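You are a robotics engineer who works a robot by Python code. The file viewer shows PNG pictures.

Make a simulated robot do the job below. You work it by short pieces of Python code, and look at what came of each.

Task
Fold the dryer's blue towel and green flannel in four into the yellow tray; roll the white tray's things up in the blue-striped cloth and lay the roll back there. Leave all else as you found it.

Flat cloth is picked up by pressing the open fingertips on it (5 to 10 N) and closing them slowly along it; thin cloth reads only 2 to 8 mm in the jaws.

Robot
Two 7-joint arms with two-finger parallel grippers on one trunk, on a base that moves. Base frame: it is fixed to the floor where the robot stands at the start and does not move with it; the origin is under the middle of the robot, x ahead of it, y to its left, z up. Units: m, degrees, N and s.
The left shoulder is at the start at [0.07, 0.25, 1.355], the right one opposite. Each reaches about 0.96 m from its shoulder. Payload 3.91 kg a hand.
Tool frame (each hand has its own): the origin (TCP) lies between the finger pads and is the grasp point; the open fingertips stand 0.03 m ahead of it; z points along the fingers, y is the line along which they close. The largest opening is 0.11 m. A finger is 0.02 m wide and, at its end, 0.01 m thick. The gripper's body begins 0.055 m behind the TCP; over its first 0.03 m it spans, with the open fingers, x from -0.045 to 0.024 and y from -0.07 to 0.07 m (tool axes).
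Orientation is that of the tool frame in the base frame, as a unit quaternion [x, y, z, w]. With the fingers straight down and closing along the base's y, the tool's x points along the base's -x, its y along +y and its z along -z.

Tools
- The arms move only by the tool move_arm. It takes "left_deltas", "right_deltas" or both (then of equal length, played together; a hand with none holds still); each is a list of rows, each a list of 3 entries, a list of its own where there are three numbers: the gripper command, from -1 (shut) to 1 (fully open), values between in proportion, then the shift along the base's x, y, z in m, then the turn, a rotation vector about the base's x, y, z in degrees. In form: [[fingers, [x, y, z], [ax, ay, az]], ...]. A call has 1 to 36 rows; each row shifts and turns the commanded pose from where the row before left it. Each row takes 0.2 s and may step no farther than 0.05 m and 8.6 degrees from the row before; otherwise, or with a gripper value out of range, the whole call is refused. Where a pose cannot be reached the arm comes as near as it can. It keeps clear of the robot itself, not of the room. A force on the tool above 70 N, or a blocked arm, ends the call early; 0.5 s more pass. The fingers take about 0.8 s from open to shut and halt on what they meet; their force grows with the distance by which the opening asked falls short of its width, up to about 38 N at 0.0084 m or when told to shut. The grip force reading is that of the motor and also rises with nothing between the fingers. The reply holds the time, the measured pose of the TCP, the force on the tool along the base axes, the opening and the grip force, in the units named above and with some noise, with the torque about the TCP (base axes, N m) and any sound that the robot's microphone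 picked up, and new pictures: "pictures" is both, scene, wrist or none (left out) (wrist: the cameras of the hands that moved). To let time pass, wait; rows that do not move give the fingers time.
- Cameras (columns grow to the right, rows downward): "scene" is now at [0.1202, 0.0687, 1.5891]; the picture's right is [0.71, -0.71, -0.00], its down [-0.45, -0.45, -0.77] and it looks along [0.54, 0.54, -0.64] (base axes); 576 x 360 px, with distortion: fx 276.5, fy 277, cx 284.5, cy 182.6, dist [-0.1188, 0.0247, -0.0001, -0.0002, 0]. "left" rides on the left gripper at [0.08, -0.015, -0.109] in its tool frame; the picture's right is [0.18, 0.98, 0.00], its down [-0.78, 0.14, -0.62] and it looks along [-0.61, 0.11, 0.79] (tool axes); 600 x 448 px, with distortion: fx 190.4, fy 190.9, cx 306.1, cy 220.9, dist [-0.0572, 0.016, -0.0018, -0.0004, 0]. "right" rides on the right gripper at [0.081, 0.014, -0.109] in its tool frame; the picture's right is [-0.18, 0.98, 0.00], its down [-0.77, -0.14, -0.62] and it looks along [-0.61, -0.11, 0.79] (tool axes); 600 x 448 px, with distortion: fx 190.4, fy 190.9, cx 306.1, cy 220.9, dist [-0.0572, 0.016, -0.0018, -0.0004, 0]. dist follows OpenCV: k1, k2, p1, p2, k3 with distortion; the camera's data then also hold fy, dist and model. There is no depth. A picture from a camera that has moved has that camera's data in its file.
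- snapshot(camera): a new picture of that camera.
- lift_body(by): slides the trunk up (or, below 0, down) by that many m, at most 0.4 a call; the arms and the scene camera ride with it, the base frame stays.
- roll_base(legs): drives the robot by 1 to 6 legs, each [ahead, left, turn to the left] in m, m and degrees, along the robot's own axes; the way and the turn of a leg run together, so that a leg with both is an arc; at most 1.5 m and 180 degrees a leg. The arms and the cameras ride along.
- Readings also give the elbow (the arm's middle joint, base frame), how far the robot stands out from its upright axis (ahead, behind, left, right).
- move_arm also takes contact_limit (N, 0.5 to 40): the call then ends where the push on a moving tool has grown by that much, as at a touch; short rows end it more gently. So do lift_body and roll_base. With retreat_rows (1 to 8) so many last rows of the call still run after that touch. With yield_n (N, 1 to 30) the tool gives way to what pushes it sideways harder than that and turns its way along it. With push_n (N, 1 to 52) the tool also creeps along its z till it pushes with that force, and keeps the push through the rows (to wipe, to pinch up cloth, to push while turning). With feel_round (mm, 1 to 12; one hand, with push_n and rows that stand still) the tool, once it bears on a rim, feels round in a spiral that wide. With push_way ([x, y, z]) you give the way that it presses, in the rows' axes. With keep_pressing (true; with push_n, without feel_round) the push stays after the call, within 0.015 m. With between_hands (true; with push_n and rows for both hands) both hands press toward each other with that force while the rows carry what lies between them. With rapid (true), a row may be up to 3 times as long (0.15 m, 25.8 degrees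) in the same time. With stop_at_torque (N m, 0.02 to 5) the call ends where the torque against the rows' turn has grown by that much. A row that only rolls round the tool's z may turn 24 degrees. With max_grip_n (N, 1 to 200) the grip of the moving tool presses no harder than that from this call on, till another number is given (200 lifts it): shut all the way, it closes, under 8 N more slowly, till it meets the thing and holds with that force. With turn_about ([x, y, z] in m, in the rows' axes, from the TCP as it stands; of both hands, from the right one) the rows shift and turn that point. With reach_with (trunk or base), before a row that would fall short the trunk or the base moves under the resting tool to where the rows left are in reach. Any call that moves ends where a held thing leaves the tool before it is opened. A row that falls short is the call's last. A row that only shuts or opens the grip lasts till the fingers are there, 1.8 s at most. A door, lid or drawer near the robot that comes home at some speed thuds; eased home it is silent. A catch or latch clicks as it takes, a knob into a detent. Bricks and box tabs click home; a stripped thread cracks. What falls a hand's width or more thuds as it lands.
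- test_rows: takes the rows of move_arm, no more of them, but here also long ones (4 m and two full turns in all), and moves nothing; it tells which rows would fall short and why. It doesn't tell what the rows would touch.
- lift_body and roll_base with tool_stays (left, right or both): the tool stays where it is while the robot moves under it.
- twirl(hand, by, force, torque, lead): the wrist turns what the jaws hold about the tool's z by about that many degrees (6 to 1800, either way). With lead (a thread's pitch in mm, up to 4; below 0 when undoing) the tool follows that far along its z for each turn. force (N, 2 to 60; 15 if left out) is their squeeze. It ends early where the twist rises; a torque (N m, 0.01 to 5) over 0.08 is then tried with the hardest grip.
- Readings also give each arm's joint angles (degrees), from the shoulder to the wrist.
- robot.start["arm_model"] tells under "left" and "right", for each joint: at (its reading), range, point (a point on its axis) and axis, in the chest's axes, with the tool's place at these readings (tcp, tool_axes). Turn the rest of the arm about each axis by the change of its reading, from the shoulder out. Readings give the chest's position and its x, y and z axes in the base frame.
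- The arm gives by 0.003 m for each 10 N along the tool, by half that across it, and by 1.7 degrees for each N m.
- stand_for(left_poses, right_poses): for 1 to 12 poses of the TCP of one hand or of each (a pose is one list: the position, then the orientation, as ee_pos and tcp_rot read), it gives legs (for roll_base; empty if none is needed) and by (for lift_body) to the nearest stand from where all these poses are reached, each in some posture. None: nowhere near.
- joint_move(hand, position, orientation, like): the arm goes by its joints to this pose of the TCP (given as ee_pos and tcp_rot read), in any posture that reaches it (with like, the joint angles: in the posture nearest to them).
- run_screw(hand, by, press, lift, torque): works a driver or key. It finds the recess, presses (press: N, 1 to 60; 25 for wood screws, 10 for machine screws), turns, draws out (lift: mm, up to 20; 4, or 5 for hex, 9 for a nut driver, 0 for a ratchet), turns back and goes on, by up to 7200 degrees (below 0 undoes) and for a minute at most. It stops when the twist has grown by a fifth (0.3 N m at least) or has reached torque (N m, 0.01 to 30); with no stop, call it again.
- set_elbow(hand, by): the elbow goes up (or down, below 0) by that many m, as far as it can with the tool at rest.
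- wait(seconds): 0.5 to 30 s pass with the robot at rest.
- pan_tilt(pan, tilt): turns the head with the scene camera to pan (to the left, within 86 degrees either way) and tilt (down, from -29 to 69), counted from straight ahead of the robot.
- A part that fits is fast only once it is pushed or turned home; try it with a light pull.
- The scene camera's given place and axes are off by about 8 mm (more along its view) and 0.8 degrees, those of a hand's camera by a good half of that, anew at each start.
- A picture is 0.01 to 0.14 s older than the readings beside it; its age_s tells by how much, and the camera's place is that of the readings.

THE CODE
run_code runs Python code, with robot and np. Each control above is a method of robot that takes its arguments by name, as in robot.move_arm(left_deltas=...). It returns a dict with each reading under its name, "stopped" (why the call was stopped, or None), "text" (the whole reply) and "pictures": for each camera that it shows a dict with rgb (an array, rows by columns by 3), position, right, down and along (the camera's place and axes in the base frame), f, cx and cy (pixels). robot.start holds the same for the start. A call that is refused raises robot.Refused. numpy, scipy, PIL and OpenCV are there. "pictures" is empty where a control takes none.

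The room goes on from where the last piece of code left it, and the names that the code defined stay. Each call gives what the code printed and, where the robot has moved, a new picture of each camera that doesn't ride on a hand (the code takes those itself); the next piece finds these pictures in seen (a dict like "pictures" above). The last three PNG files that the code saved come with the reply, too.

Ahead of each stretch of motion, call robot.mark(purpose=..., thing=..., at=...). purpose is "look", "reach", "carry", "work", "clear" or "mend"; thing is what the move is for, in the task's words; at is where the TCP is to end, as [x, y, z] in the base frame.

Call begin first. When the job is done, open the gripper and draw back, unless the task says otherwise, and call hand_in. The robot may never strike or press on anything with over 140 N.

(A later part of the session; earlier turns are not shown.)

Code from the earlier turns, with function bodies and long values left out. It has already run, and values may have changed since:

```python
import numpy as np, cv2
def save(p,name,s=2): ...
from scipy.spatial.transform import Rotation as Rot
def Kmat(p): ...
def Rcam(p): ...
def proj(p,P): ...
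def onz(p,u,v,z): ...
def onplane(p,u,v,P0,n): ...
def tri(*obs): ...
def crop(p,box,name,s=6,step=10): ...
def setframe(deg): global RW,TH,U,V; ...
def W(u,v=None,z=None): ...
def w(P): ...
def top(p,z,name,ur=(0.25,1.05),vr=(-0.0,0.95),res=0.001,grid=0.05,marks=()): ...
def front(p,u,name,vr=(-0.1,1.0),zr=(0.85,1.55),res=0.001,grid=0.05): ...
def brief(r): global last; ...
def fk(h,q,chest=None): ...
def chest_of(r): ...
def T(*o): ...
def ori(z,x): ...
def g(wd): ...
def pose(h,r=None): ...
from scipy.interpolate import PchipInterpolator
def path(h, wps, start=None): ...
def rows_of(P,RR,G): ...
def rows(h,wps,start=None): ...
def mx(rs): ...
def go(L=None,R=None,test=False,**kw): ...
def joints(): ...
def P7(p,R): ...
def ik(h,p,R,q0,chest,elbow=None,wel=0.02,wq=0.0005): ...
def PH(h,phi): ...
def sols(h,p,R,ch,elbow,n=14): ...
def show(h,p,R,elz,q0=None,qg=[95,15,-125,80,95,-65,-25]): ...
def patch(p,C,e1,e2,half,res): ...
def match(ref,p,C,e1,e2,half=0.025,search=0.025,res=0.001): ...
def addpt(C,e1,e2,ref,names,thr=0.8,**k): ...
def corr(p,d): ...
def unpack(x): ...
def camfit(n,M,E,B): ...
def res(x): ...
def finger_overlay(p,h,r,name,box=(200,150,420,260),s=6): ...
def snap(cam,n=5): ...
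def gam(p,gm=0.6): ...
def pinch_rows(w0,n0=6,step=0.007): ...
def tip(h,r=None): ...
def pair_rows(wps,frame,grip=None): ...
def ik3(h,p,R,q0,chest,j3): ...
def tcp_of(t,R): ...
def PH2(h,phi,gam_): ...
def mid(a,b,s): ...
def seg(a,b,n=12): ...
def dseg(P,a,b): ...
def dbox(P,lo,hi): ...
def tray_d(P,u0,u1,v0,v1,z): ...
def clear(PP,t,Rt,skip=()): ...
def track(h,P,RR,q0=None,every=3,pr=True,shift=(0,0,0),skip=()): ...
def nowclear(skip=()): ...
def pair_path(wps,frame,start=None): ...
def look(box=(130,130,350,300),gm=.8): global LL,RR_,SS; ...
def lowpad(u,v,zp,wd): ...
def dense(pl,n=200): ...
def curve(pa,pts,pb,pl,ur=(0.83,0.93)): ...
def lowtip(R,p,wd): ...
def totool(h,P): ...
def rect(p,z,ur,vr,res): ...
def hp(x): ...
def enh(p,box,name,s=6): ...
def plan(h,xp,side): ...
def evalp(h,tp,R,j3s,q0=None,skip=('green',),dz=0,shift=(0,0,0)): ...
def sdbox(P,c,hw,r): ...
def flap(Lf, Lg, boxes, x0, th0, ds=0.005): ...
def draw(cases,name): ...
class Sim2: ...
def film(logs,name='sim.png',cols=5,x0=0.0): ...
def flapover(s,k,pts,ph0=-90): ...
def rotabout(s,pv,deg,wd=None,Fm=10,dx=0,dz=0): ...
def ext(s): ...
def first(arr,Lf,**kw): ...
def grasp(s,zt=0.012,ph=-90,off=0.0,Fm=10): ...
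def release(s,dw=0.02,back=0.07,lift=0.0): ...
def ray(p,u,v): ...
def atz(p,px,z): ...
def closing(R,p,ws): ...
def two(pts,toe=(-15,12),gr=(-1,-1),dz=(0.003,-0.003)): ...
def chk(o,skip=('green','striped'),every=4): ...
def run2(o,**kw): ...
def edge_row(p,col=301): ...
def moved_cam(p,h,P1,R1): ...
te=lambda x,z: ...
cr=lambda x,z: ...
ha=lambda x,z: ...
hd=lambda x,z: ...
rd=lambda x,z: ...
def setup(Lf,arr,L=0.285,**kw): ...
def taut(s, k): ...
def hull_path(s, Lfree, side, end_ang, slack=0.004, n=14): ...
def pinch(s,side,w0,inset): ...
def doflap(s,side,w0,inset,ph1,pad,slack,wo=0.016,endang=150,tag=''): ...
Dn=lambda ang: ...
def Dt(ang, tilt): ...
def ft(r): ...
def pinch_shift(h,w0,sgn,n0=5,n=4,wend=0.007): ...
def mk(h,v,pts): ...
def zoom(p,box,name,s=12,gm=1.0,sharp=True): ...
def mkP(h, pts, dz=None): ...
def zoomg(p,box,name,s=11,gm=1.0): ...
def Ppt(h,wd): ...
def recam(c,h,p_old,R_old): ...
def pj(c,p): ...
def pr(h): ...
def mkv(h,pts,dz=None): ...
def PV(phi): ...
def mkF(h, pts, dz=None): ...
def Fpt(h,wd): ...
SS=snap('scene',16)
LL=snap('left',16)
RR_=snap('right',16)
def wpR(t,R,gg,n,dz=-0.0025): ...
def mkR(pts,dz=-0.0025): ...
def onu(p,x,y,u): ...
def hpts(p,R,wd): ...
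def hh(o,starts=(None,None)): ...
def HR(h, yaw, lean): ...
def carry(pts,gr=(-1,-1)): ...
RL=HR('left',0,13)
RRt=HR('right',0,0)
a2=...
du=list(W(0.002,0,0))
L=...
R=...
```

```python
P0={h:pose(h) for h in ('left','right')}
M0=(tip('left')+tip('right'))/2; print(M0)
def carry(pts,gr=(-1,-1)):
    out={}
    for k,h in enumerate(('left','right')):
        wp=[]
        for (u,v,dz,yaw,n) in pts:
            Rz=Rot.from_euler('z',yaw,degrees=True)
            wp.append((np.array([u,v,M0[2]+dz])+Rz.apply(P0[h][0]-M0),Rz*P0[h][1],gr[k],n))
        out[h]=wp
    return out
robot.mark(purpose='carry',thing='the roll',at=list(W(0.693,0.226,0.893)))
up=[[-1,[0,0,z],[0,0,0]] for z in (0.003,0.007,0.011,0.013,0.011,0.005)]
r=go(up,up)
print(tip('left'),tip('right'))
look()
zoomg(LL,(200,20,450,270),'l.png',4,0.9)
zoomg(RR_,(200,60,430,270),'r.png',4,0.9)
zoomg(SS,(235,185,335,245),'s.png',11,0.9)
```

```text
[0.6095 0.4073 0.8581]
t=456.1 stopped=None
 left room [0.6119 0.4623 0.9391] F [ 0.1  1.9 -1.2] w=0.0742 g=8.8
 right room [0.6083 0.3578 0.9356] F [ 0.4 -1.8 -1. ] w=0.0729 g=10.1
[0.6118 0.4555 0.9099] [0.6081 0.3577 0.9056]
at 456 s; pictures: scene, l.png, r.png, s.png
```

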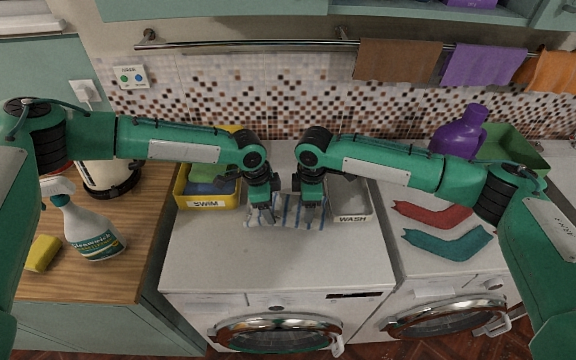

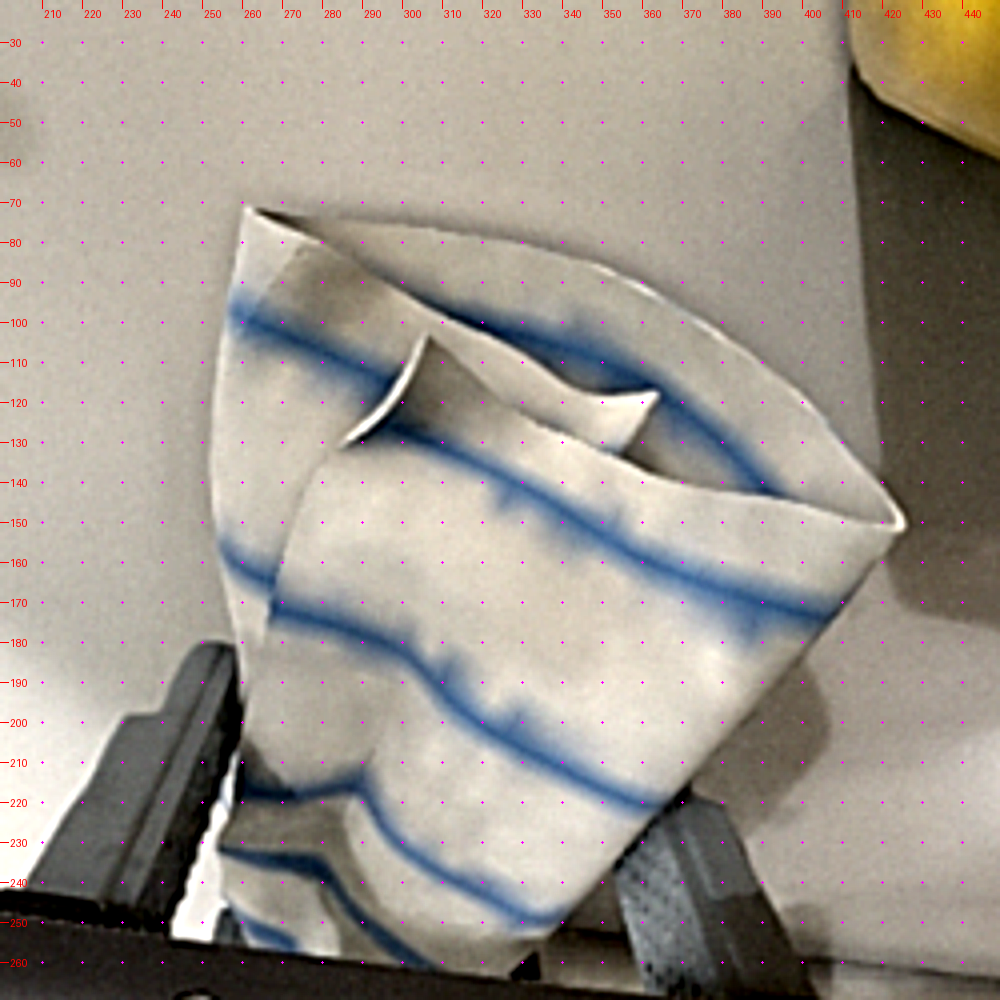

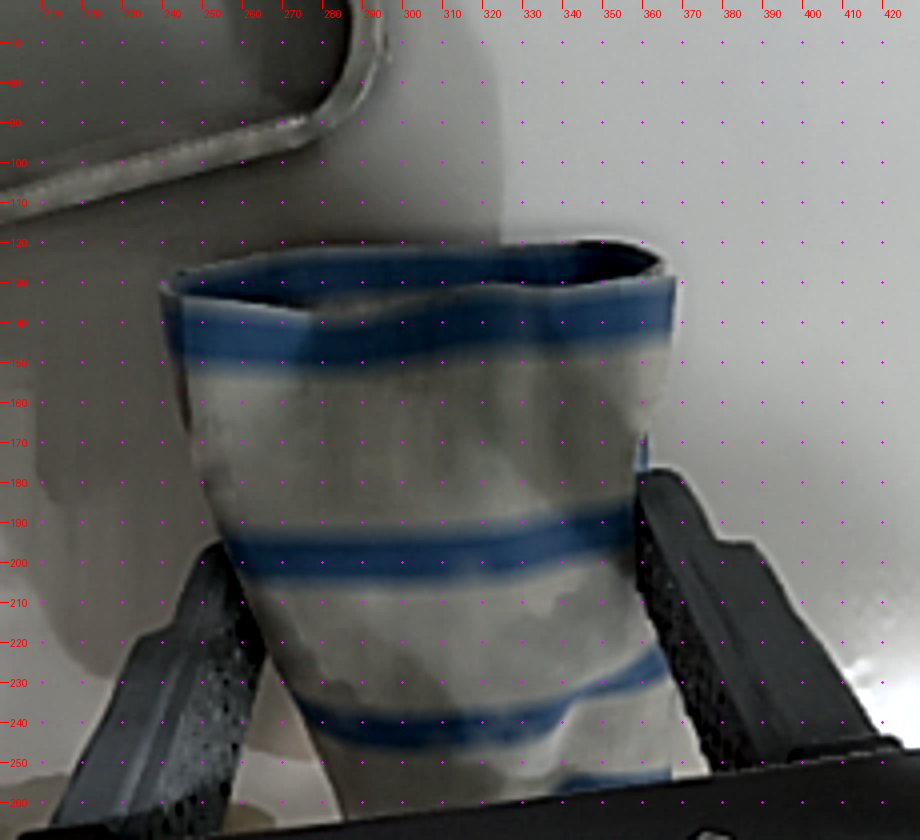

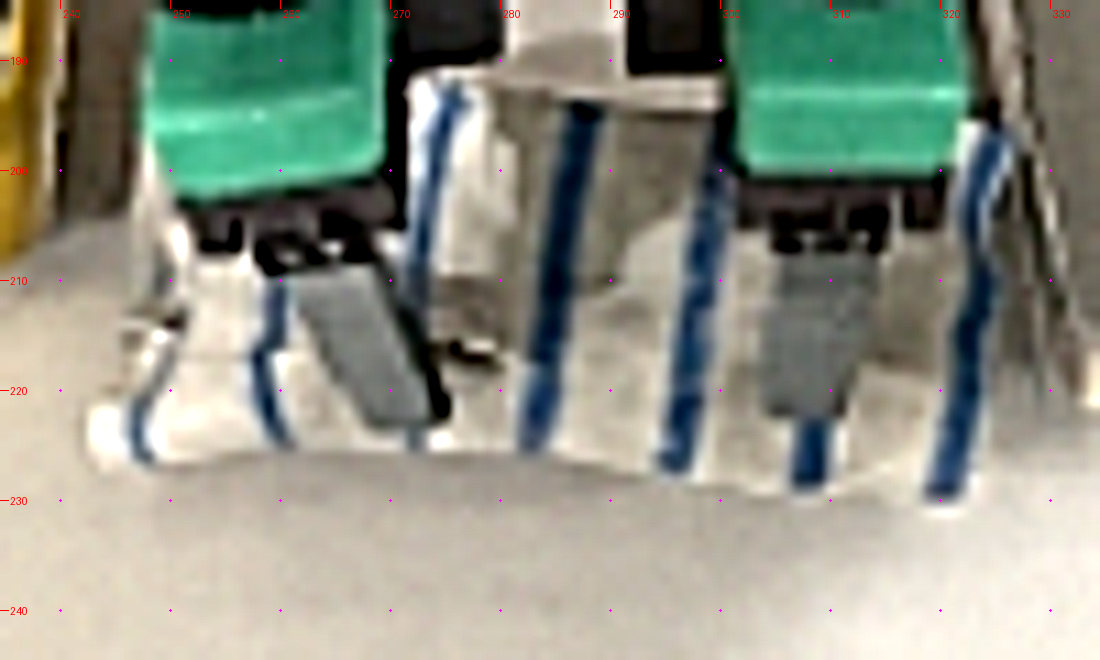

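```python
P0={h:pose(h) for h in ('left','right')}
M1=(tip('left')+tip('right'))/2; print(M1)
def carry(key,gr=(-1,-1)):
    # key: (u,v,z,yaw,spread,n) of the midpoint between the fingertips
    ts=np.cumsum([0]+[k[-1] for k in key]); K=np.array([[*M1,0,0]]+[k[:5] for k in key],float)
    X=PchipInterpolator(ts,K)(np.arange(1,ts[-1]+1)); out={}
    for k,h in enumerate(('left','right')):
        wp=[]
        for u,v,z,yaw,sp in X:
            Rz=Rot.from_euler('z',yaw,degrees=True)
            wp.append((np.array([u,v,z])+Rz.apply(P0[h][0]-M1+np.array([0,(1,-1)[k]*sp/2,0])),Rz*P0[h][1],gr[k],1))
        out[h]=wp
    return out
o=carry([(0.614,0.402,0.928,4,0.001,3),(0.640,0.355,0.940,28,0.002,5),(0.690,0.280,0.940,62,0.002,6),(0.732,0.233,0.932,85,0.002,5),(0.742,0.225,0.918,90,0.002,3)])
run2(o,test=True); hh(o)
for h in o: track(h,*path(h,o[h])[:2],skip=('striped',),every=4)
```

```text
[0.61   0.4066 0.9077]
[(np.float64(0.0182), np.float64(5.92), 22), (np.float64(0.016), np.float64(5.92), 22)]
every row is in reach
hand-hand [0.028, 0.028, 0.029, 0.029, 0.029, 0.029, 0.03, 0.03, 0.03, 0.03, 0.03, 0.03, 0.03, 0.03, 0.03, 0.03, 0.03, 0.03, 0.03, 0.03, 0.03, 0.03, 0.03]
left 4 [  92   22 -113   93   94  -54  -14] 0.000 el [0.47 0.81 1.29] [(0.079, 'upper', 'spray'), (0.083, 'fore', 'spray')]
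left 8 [  93   16 -114   91   89  -54   14] 0.000 el [0.49 0.77 1.3 ] [(0.104, 'upper', 'spray'), (0.109, 'fore', 'spray')]
left 12 [  93    6 -114   83   87  -57   42] 0.000 el [0.5 0.7 1.3] [(0.122, 'upper', 'cabinet'), (0.123, 'fore', 'cabinet')]
left 16 [  91   -6 -113   68   88  -61   60] 0.000 el [0.49 0.61 1.29] [(0.127, 'fore', 'cabinet'), (0.131, 'upper', 'cabinet')]
left 20 [  87  -16 -113   51   90  -65   68] 0.000 el [0.47 0.55 1.26] [(0.126, 'body', 'white'), (0.139, 'cam', 'white')]
left 22 [  86  -18 -114   46   90  -65   68] 0.000 el [0.47 0.53 1.25] [(0.115, 'body', 'white'), (0.127, 'cam', 'white')]
  worst (0.067, 'upper', 'spray')
right 4 [ 73  25 -87  90  75 -87 -33] 0.000 el [0.44 0.03 1.18] [(0.137, 'body', 'white'), (0.158, 'cam', 'white')]
right 8 [ 75  27 -87  84  77 -85 -61] 0.000 el [0.44 0.01 1.2 ] [(0.141, 'body', 'white'), (0.148, 'fore', 'cabinet')]
right 12 [ 77  26 -88  74  79 -84 -93] 0.000 el [0.45 0.02 1.2 ] [(0.137, 'fore', 'cabinet'), (0.14, 'fore', 'rail')]
right 16 [  78   24  -88   62   81  -82 -124] 0.000 el [0.45 0.03 1.21] [(0.103, 'fore', 'rail'), (0.106, 'neck', 'rail')]
right 20 [  78   21  -88   52   82  -81 -146] 0.000 el [0.46 0.05 1.21] [(0.077, 'cam', 'wall'), (0.085, 'fore', 'rail')]
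right 22 [  77   19  -88   49   82  -80 -150] 0.000 el [0.46 0.06 1.2 ] [(0.071, 'cam', 'wall'), (0.089, 'fore', 'rail')]
  worst (0.071, 'cam', 'wall')
at 456 s; pictures: scene
```

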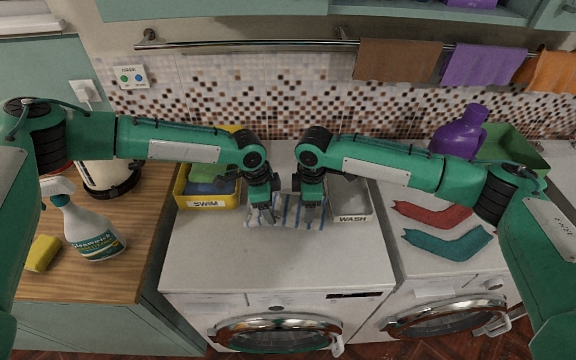

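```python
robot.mark(purpose='carry',thing='the roll',at=list(W(0.693,0.226,0.893)))
r=run2(o)
print(tip('left'),tip('right')); joints(); nowclear(('striped',))
look(box=(260,110,420,260))
```

```text
t=461.0 stopped=None
 left room [0.6866 0.2261 0.9494] F [ 6.3  0.  -0.9] w=0.0740 g=8.3
 right room [0.7899 0.2224 0.9454] F [-6.   0.2 -1. ] w=0.0729 g=9.9
[0.6938 0.2261 0.9203] [0.7898 0.2224 0.9154]
left [86.3, -18.4, -114.9, 46.9, 90.1, -64.7, 69.7] elbow [0.4649 0.5342 1.2571]
right [77.3, 20.4, -88.5, 50.9, 82.4, -80.1, -150.2] elbow [0.4602 0.0572 1.2059]
chest [0.028  0.4302 1.2889]
left [(0.116, 'body', 'white'), (0.127, 'cam', 'white'), (0.145, 'neck', 'white')]
right [(0.075, 'cam', 'wall'), (0.09, 'fore', 'rail'), (0.093, 'neck', 'rail')]
at 461 s; pictures: scene, l.png, r.png, s.png
```

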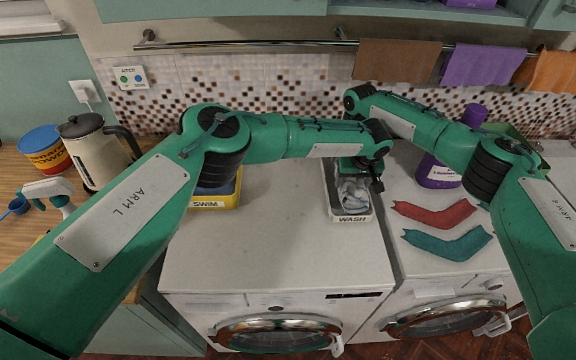

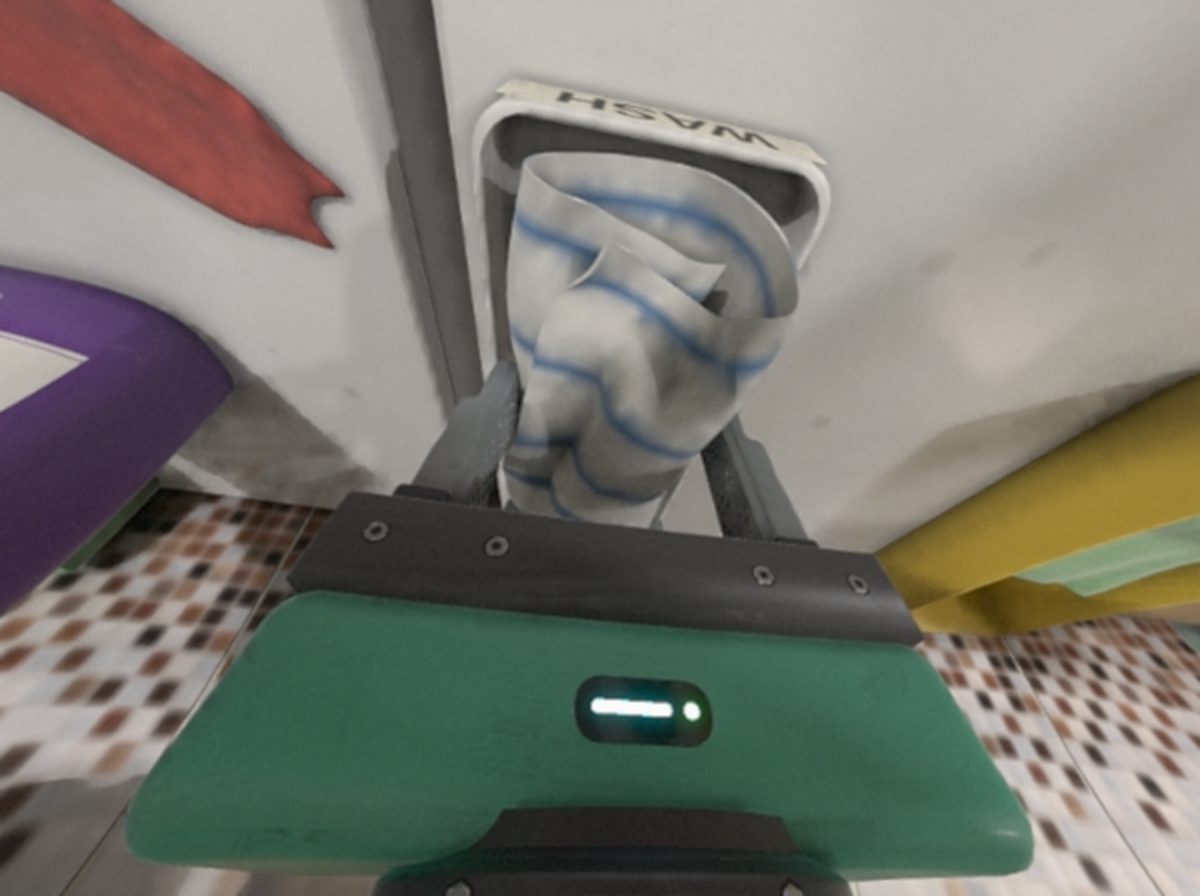

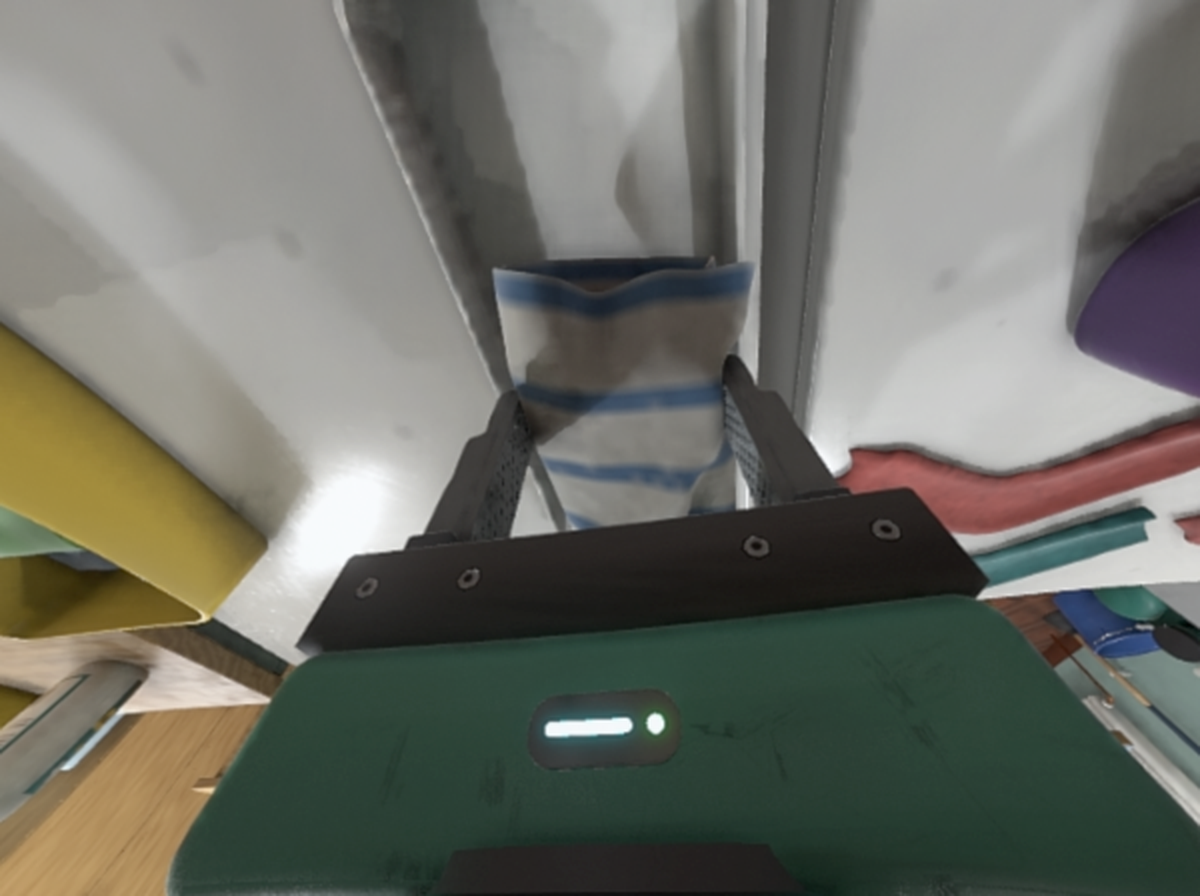

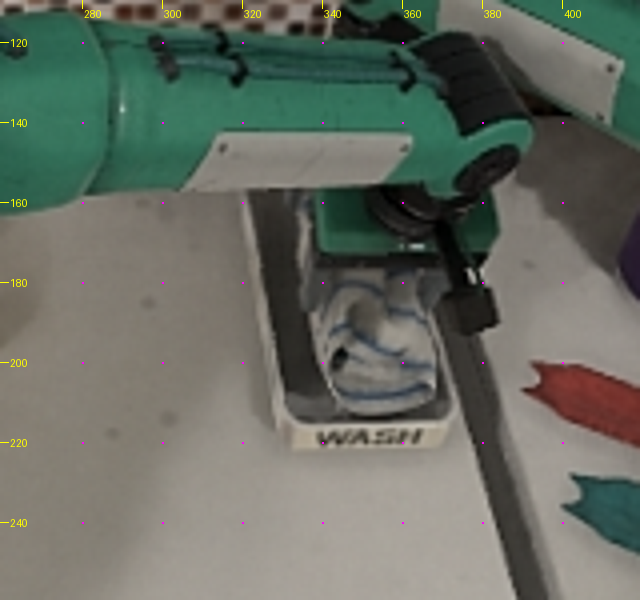

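```python
print('L rim inner',[w(onz(LL,x/2,y/2,0.88)).round(3) for x,y in [(484,180),(490,280),(497,355),(816,200),(800,250),(530,113),(650,135),(790,163)]])
print('L rim outer',[w(onz(LL,x/2,y/2,0.88)).round(3) for x,y in [(473,180),(477,280),(483,370),(829,205),(808,255),(668,510)]])
print('R rim inner',[w(onz(RR_,x/2,y/2,0.88)).round(3) for x,y in [(350,30),(410,180),(470,310),(742,30),(742,180),(742,250)]])
print('R rim outer',[w(onz(RR_,x/2,y/2,0.88)).round(3) for x,y in [(341,30),(404,180),(464,315),(753,30),(752,180),(751,250)]])
print('end',T((LL,262,79),(SS,368,208)),T((LL,325,77),(SS,355,213)))
print([w(onz(LL,x/2,y/2,z)).round(3) for x,y in [(524,158),(650,154),(797,300)] for z in (0.89,0.91)])
zoomg(LL,(220,30,430,270),'l.png',5,0.9)
zoomg(RR_,(160,0,400,270),'r.png',4,0.7)
zoomg(SS,(320,165,390,228),'s.png',14,0.8)
```

```text
L rim inner [array([0.638, 0.167, 0.88 ]), array([0.677, 0.167, 0.88 ]), array([0.718, 0.168, 0.88 ]), array([0.621, 0.286, 0.88 ]), array([0.638, 0.29 , 0.88 ]), array([0.616, 0.183, 0.88 ]), array([0.614, 0.222, 0.88 ]), array([0.612, 0.271, 0.88 ])]
L rim outer [array([0.638, 0.163, 0.88 ]), array([0.678, 0.161, 0.88 ]), array([0.73 , 0.159, 0.88 ]), array([0.621, 0.291, 0.88 ]), array([0.64 , 0.294, 0.88 ]), array([0.854, 0.299, 0.88 ])]
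R rim inner [array([0.914, 0.288, 0.88 ]), array([0.874, 0.289, 0.88 ]), array([0.822, 0.285, 0.88 ]), array([0.893, 0.164, 0.88 ]), array([0.852, 0.163, 0.88 ]), array([0.826, 0.162, 0.88 ])]
R rim outer [array([0.915, 0.291, 0.88 ]), array([0.874, 0.291, 0.88 ]), array([0.82 , 0.289, 0.88 ]), array([0.893, 0.161, 0.88 ]), array([0.851, 0.159, 0.88 ]), array([0.826, 0.159, 0.88 ])]
end (array([0.6217, 0.1838, 0.9   ]), [0.0017, 0.0017]) (array([0.6152, 0.2207, 0.8883]), [0.003, 0.003])
[array([0.625, 0.183, 0.89 ]), array([0.619, 0.187, 0.91 ]), array([0.617, 0.223, 0.89 ]), array([0.612, 0.221, 0.91 ]), array([0.654, 0.294, 0.89 ]), array([0.644, 0.283, 0.91 ])]
at 461 s; pictures: l.png, r.png, s.png
```

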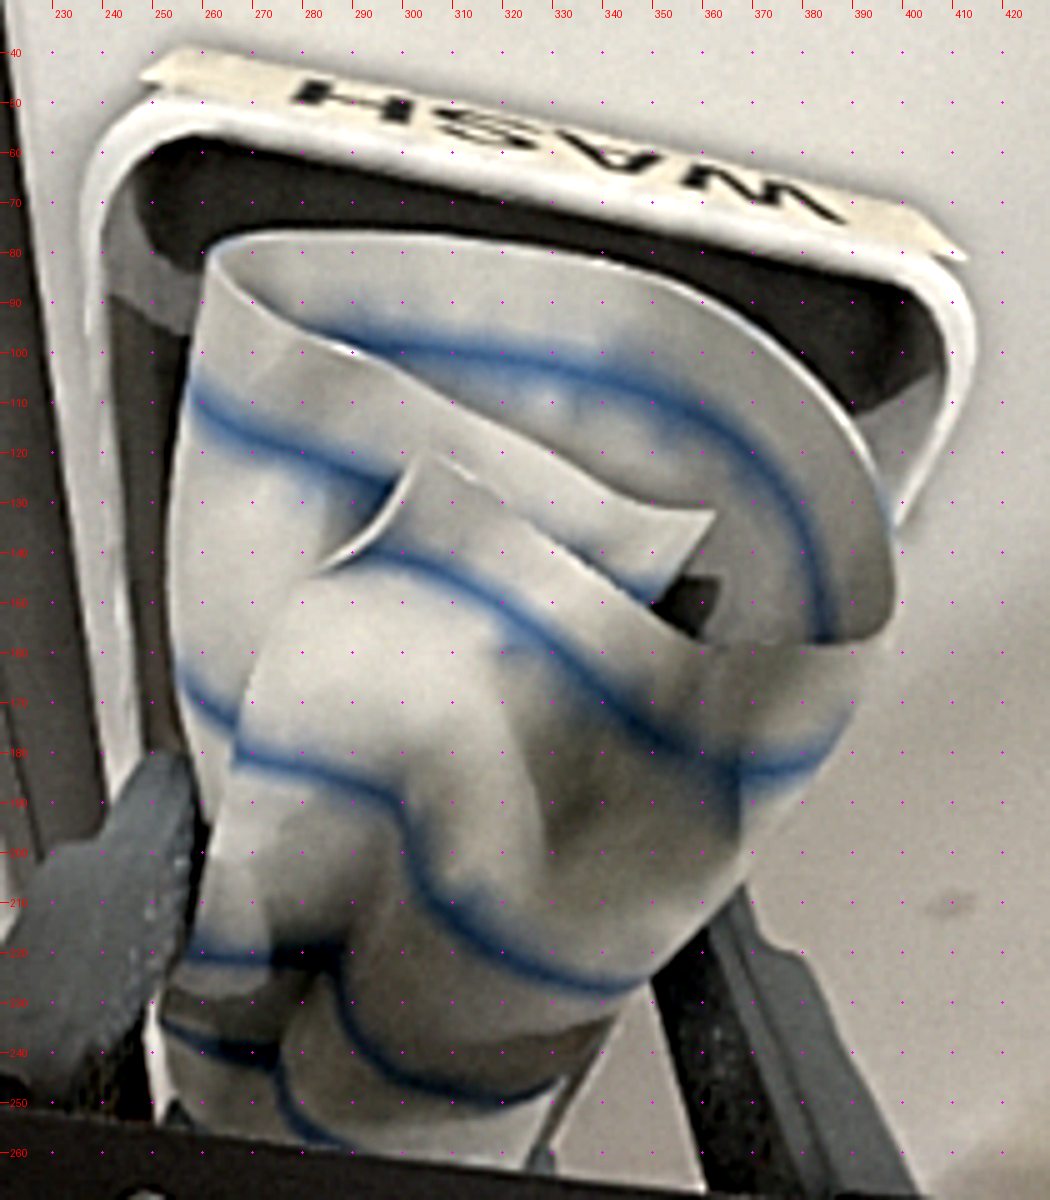

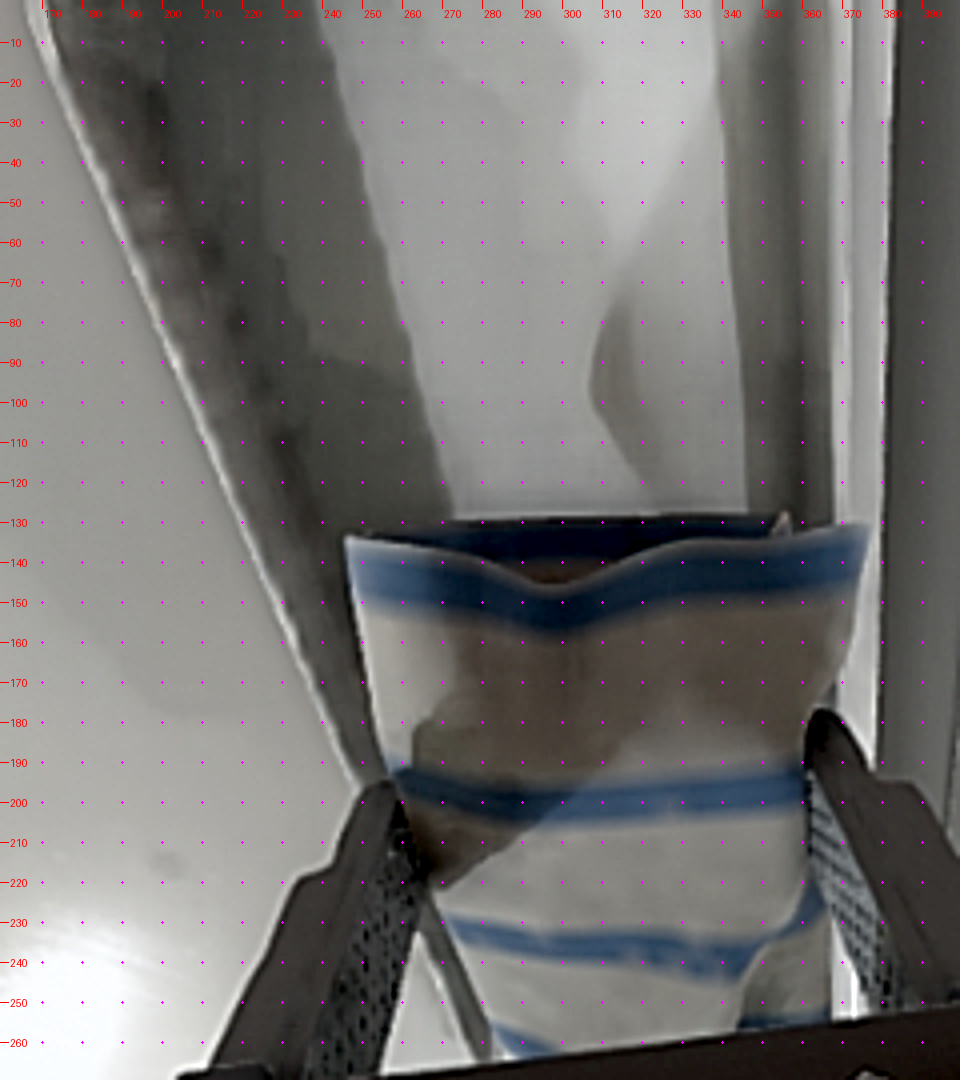

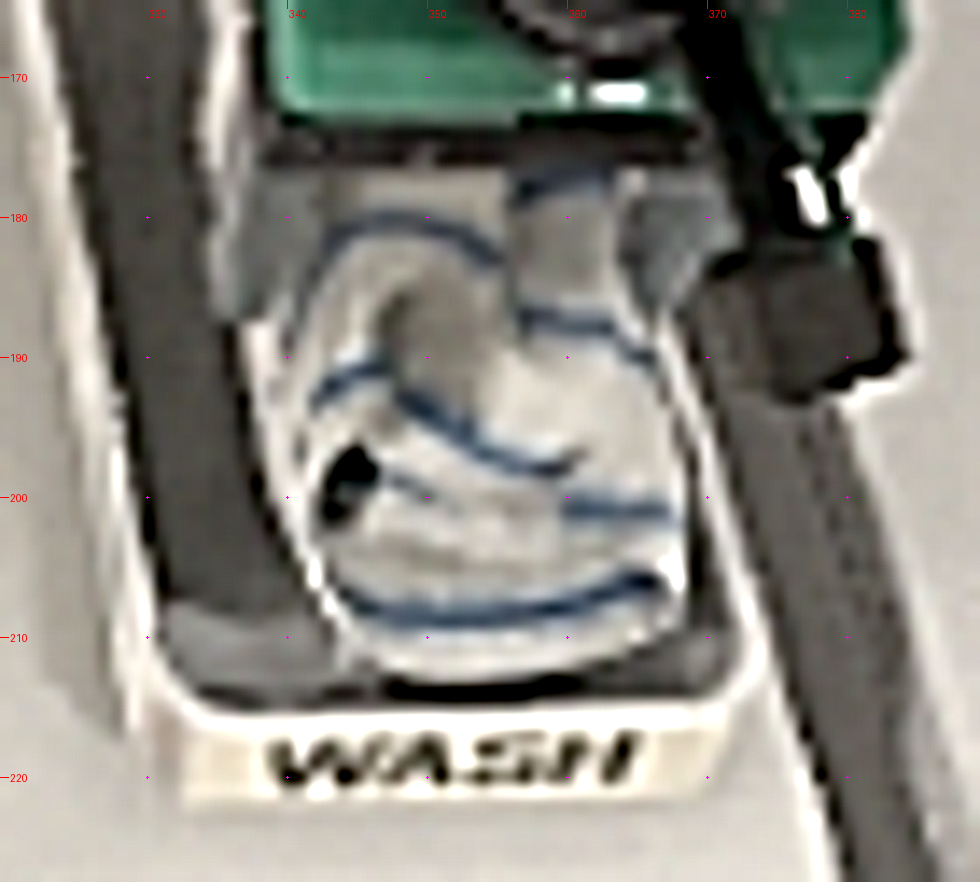

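```python
PL,RLq=pose('left'); PR,RRq=pose('right')
d1={'left':[(PL+[0.010,0.005,-0.002],RLq,-1,2),(PL+[0.0165,0.008,-0.012],RLq,-1,2),(PL+[0.0165,0.008,-0.034],RLq,-1,3)],
    'right':[(PR+[0.007,0.005,-0.002],RRq,-1,2),(PR+[0.0125,0.008,-0.012],RRq,-1,2),(PR+[0.0125,0.008,-0.034],RRq,-1,3)]}
robot.mark(purpose='carry',thing='the roll',at=list(W(*(PL+[0.0165,0.005,-0.056]))))
r=run2(d1)
print(tip('left'),tip('right'))
PL,RLq=pose('left'); PR,RRq=pose('right')
d2={'left':[(PL+[0,-0.003,-0.0225],RLq,-1,6)],'right':[(PR+[0,-0.003,-0.0225],RRq,-1,6)]}
r=run2(d2,contact_limit=4)
print(tip('left'),tip('right'))
look(box=(260,110,420,260))
zoomg(LL,(200,10,450,270),'l.png',4,0.9)
zoomg(RR_,(160,0,420,270),'r.png',4,0.7)
```

```text
t=463.4 stopped=None
 left room [0.7018 0.2326 0.9147] F [ 4.1  0.4 -0.8] w=0.0740 g=9.3
 right room [0.8038 0.2313 0.9109] F [-4.  -0.1 -1. ] w=0.0729 g=9.7
[0.7088 0.2327 0.8855] [0.8039 0.2314 0.8809]
t=464.7 stopped=stopped in row 4 (left hand): the force on the tool changed by as much as was asked; the commanded pose now lies on the row's line, as far along as the tool got
 left room [0.7023 0.2317 0.9085] F [3.3 0.6 0. ] w=0.0740 g=9.0
 right room [0.8037 0.2295 0.9032] F [-2.6  0.3 -0.7] w=0.0729 g=9.9
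[0.7093 0.2317 0.8793] [0.8038 0.2295 0.8732]
at 465 s; pictures: scene, s.png, l.png, r.png
```

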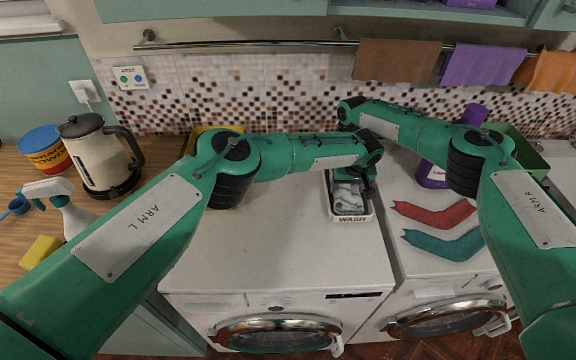

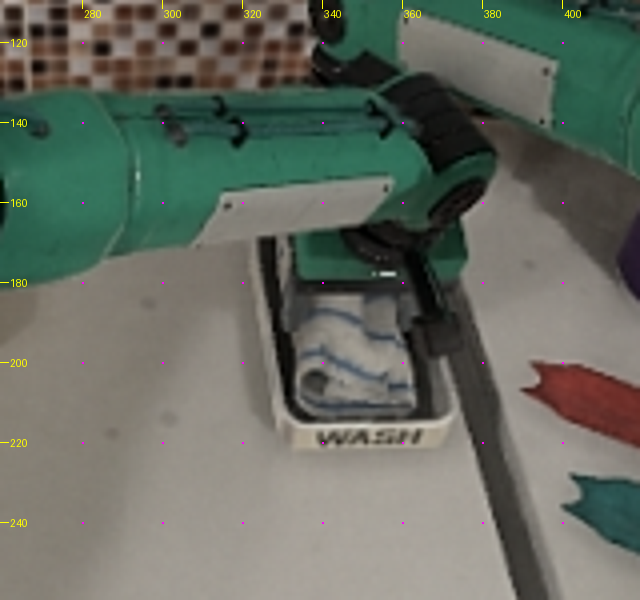

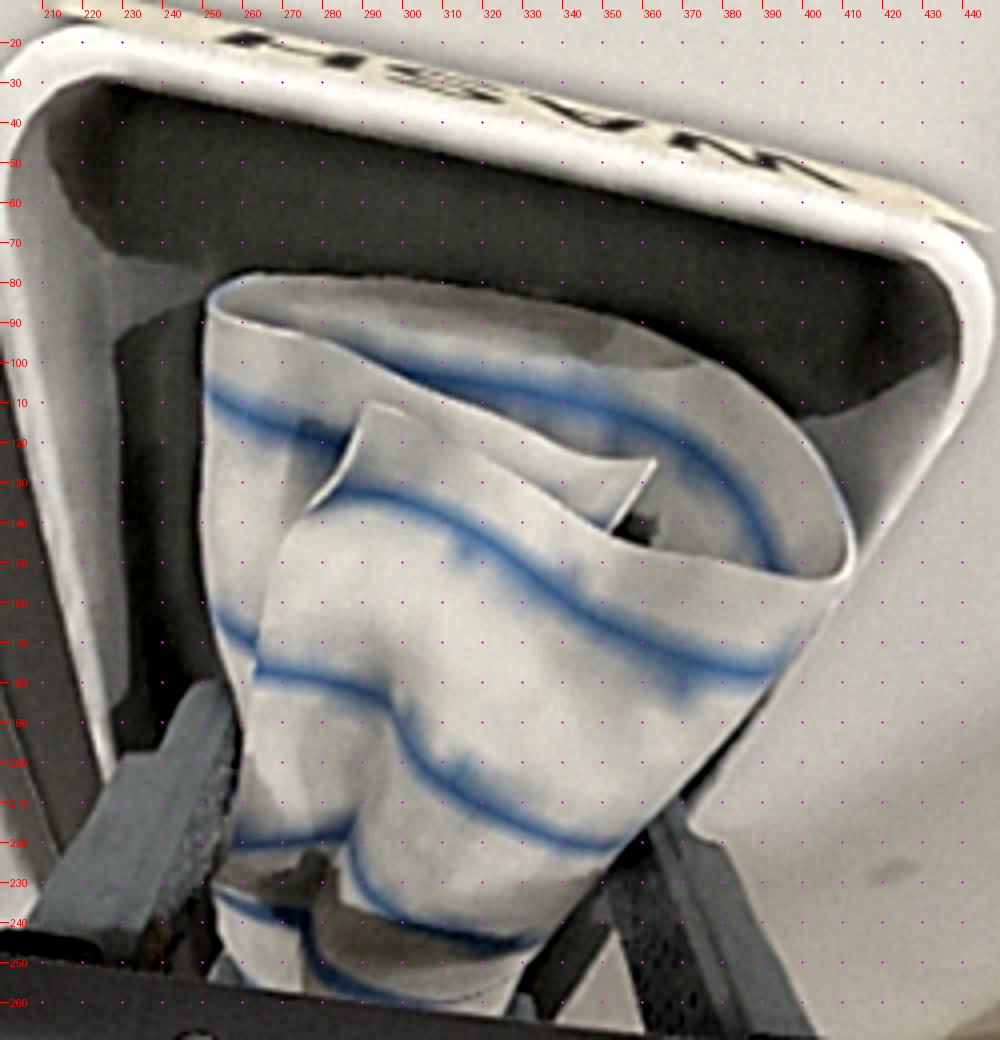

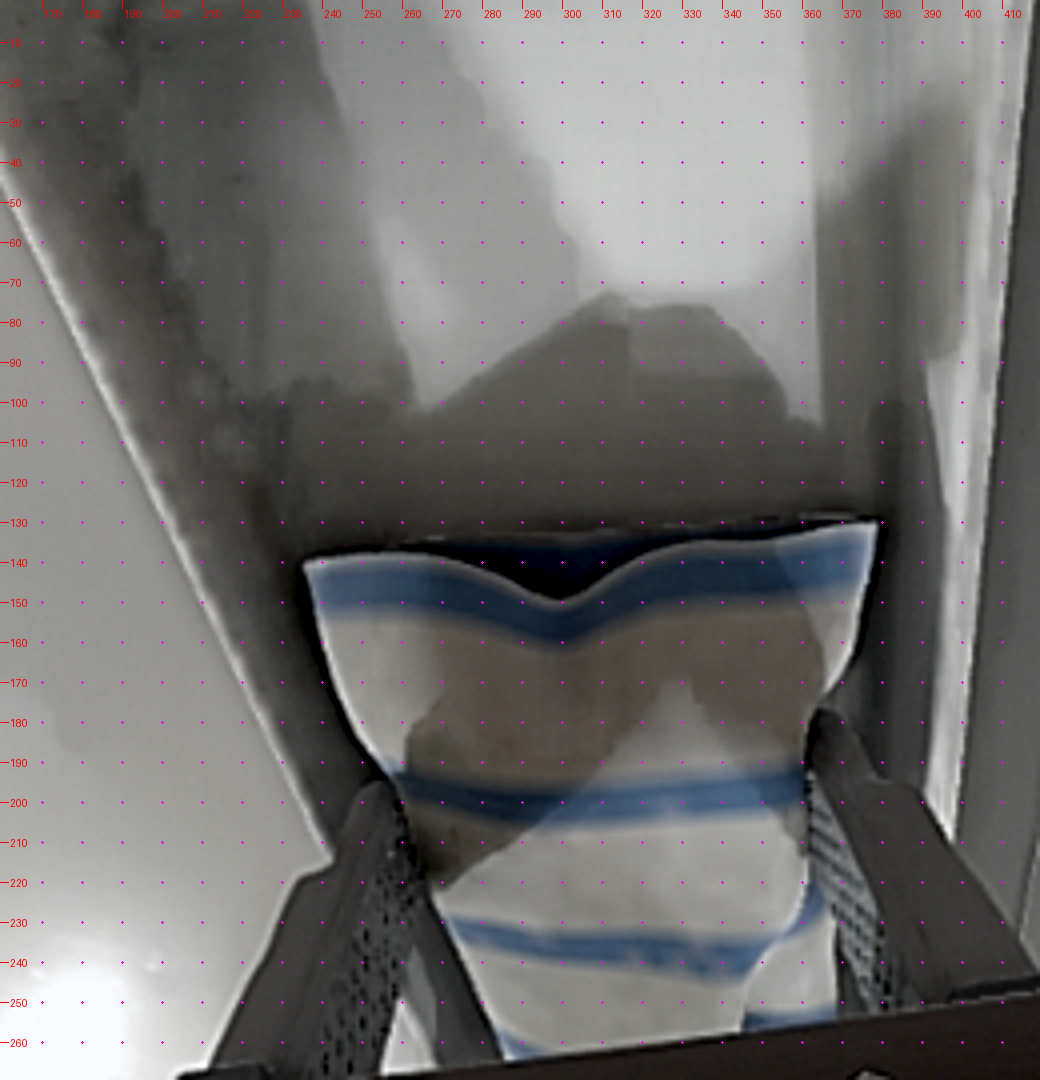

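```python
PL,RLq=pose('left'); PR,RRq=pose('right')
d2={'left':[(PL+[0.002,-0.005,-0.014],RLq,-1,5)],'right':[(PR+[-0.001,-0.005,-0.012],RRq,-1,5)]}
r=run2(d2,contact_limit=7)
print(tip('left'),tip('right'))
look(box=(260,110,420,260))
zoomg(LL,(200,10,450,270),'l.png',4,0.9)
zoomg(RR_,(160,0,420,270),'r.png',4,0.7)
zoomg(SS,(320,165,390,228),'s.png',14,0.8)
```

```text
t=466.3 stopped=stopped in row 5 (left hand): the force on the tool changed by as much as was asked; the commanded pose now lies on the row's line, as far along as the tool got
 left room [0.7027 0.2296 0.9043] F [0.7 1.6 2.4] w=0.0742 g=9.4
 right room [0.8032 0.2267 0.8973] F [-0.1  0.1 -0.3] w=0.0729 g=10.2
[0.7097 0.2296 0.8751] [0.8034 0.2267 0.8673]
at 467 s; pictures: scene, l.png, r.png, s.png
```

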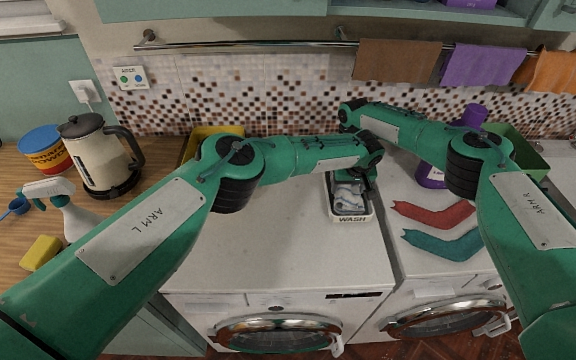

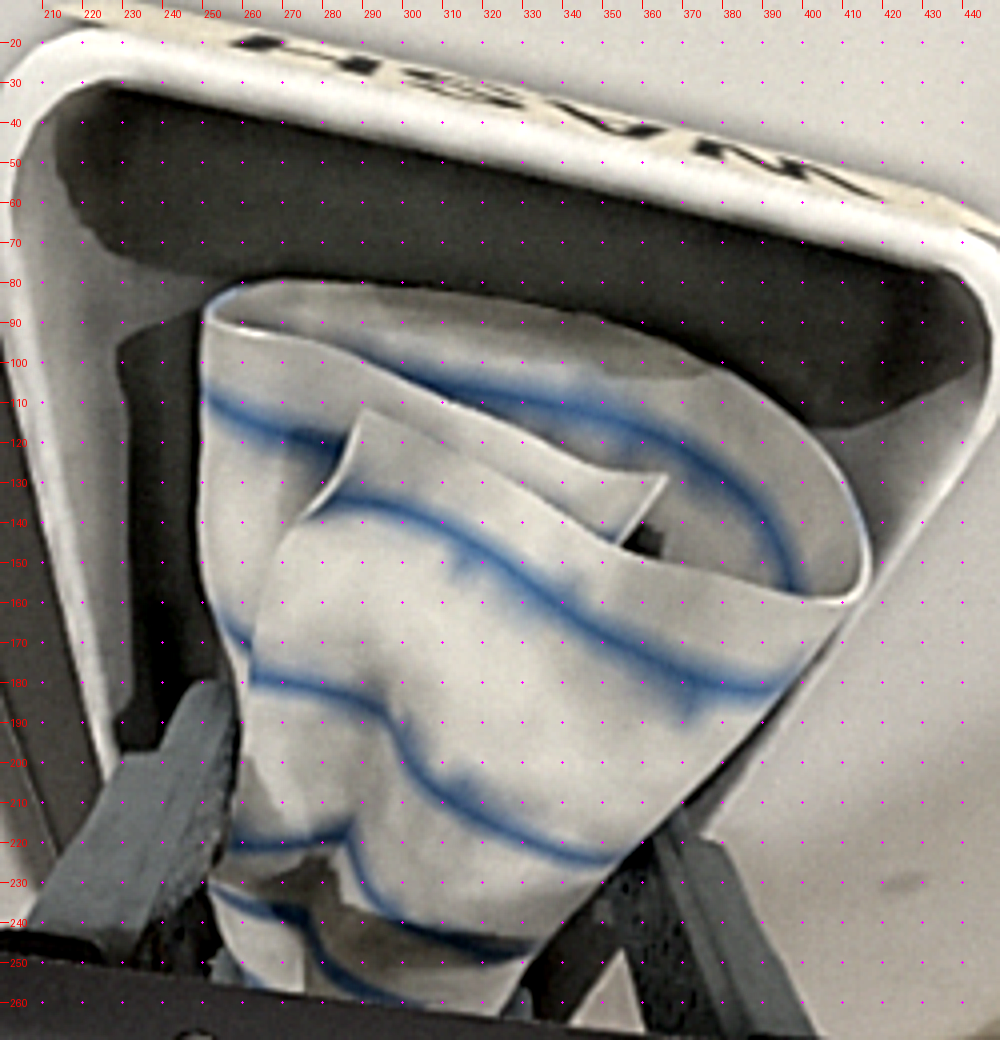

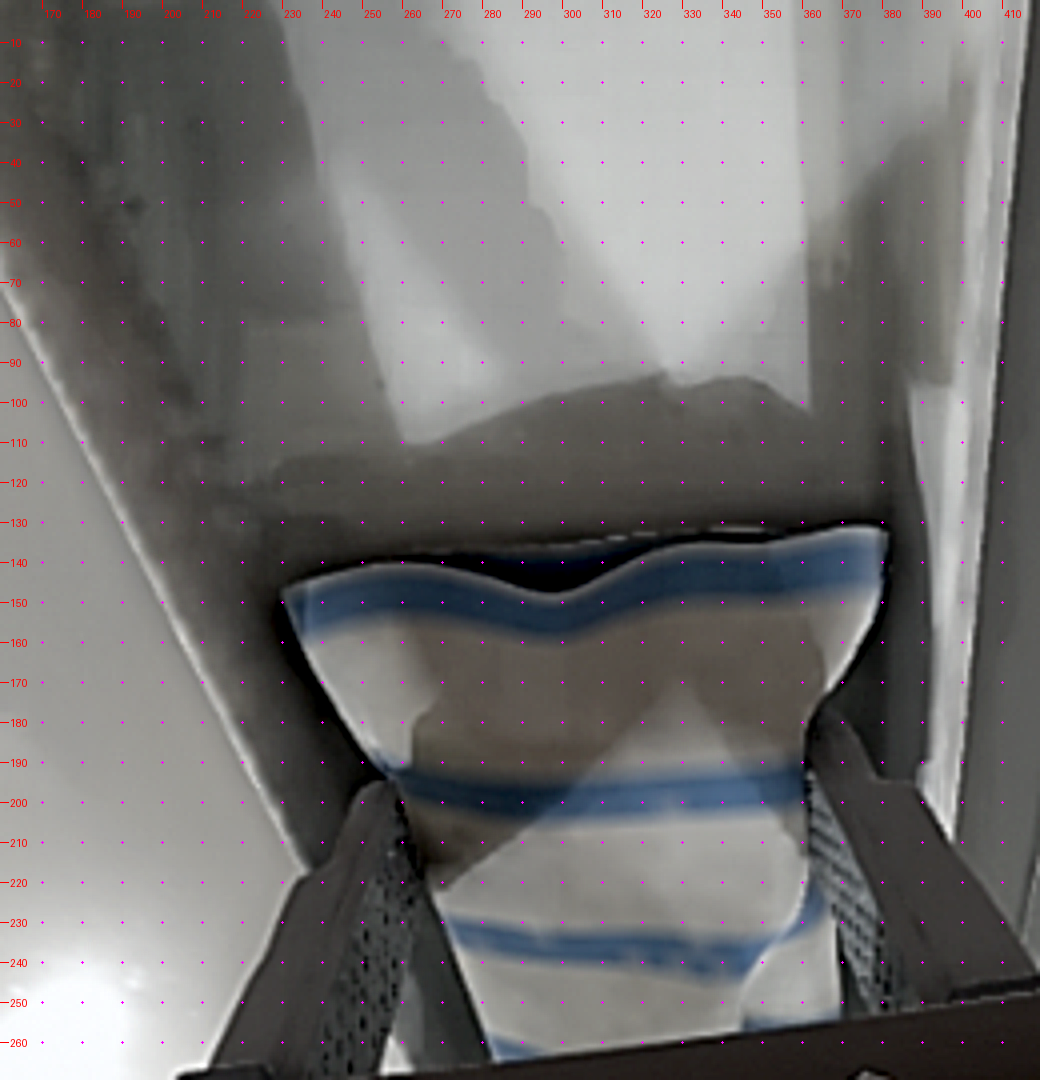

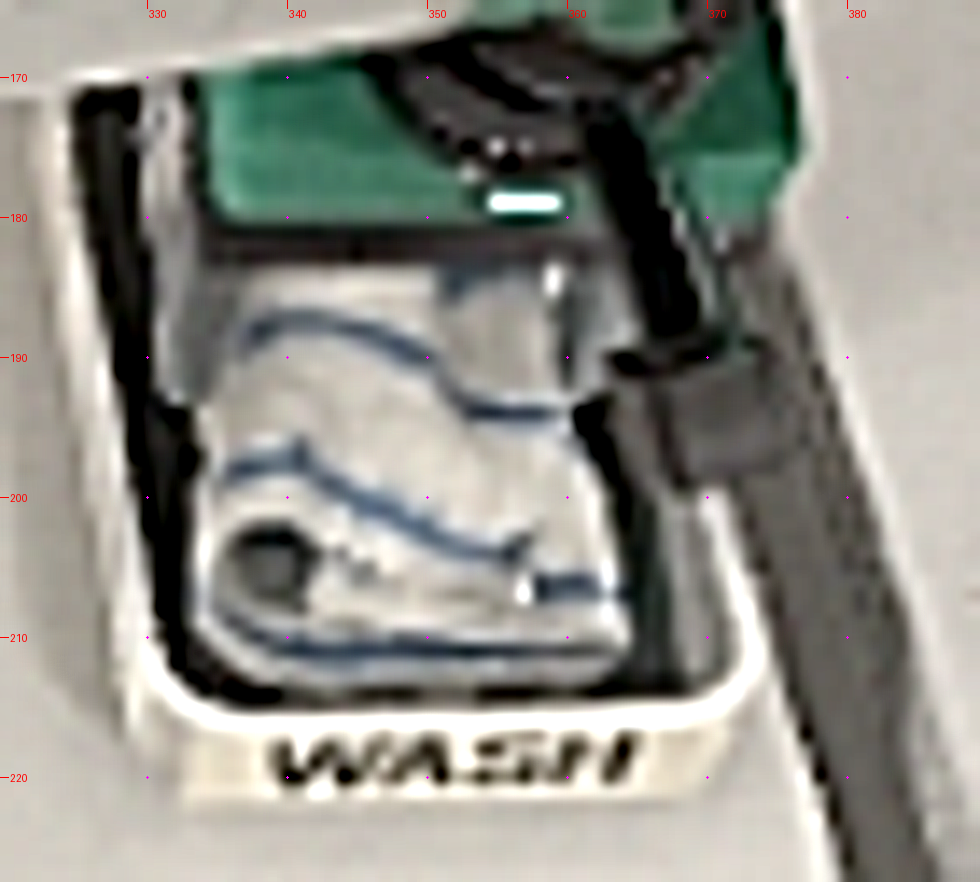

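```python
PR,RRq=pose('right')
print(tip('left'),tip('right'))
robot.mark(purpose='carry',thing='the roll',at=list(W(*(PR+[0,0,-0.008]))))
r=go(R=rows('right',[(PR+[0,0,-0.008],RRq,-1,4)]),contact_limit=3)
print(tip('left'),tip('right'))
look(box=(260,110,420,260))
zoomg(LL,(200,10,450,270),'l.png',4,0.9)
zoomg(RR_,(160,0,420,270),'r.png',4,0.7)
zoomg(SS,(320,165,390,228),'s.png',14,0.8)
```

```text
[0.7097 0.2296 0.8751] [0.8034 0.2267 0.8673]
t=468.4 stopped=stopped in row 4 (right hand): the force on the tool changed by as much as was asked; the commanded pose now lies on the row's line, as far along as the tool got
 left room [0.7024 0.2303 0.9057] F [1.5 1.4 2.3] w=0.0740 g=8.7
 right room [0.8035 0.2278 0.8943] F [-1.1 -0.3  0.7] w=0.0729 g=10.1
[0.7094 0.2305 0.8765] [0.8035 0.2277 0.8643]
at 469 s; pictures: scene, l.png, r.png, s.png
```

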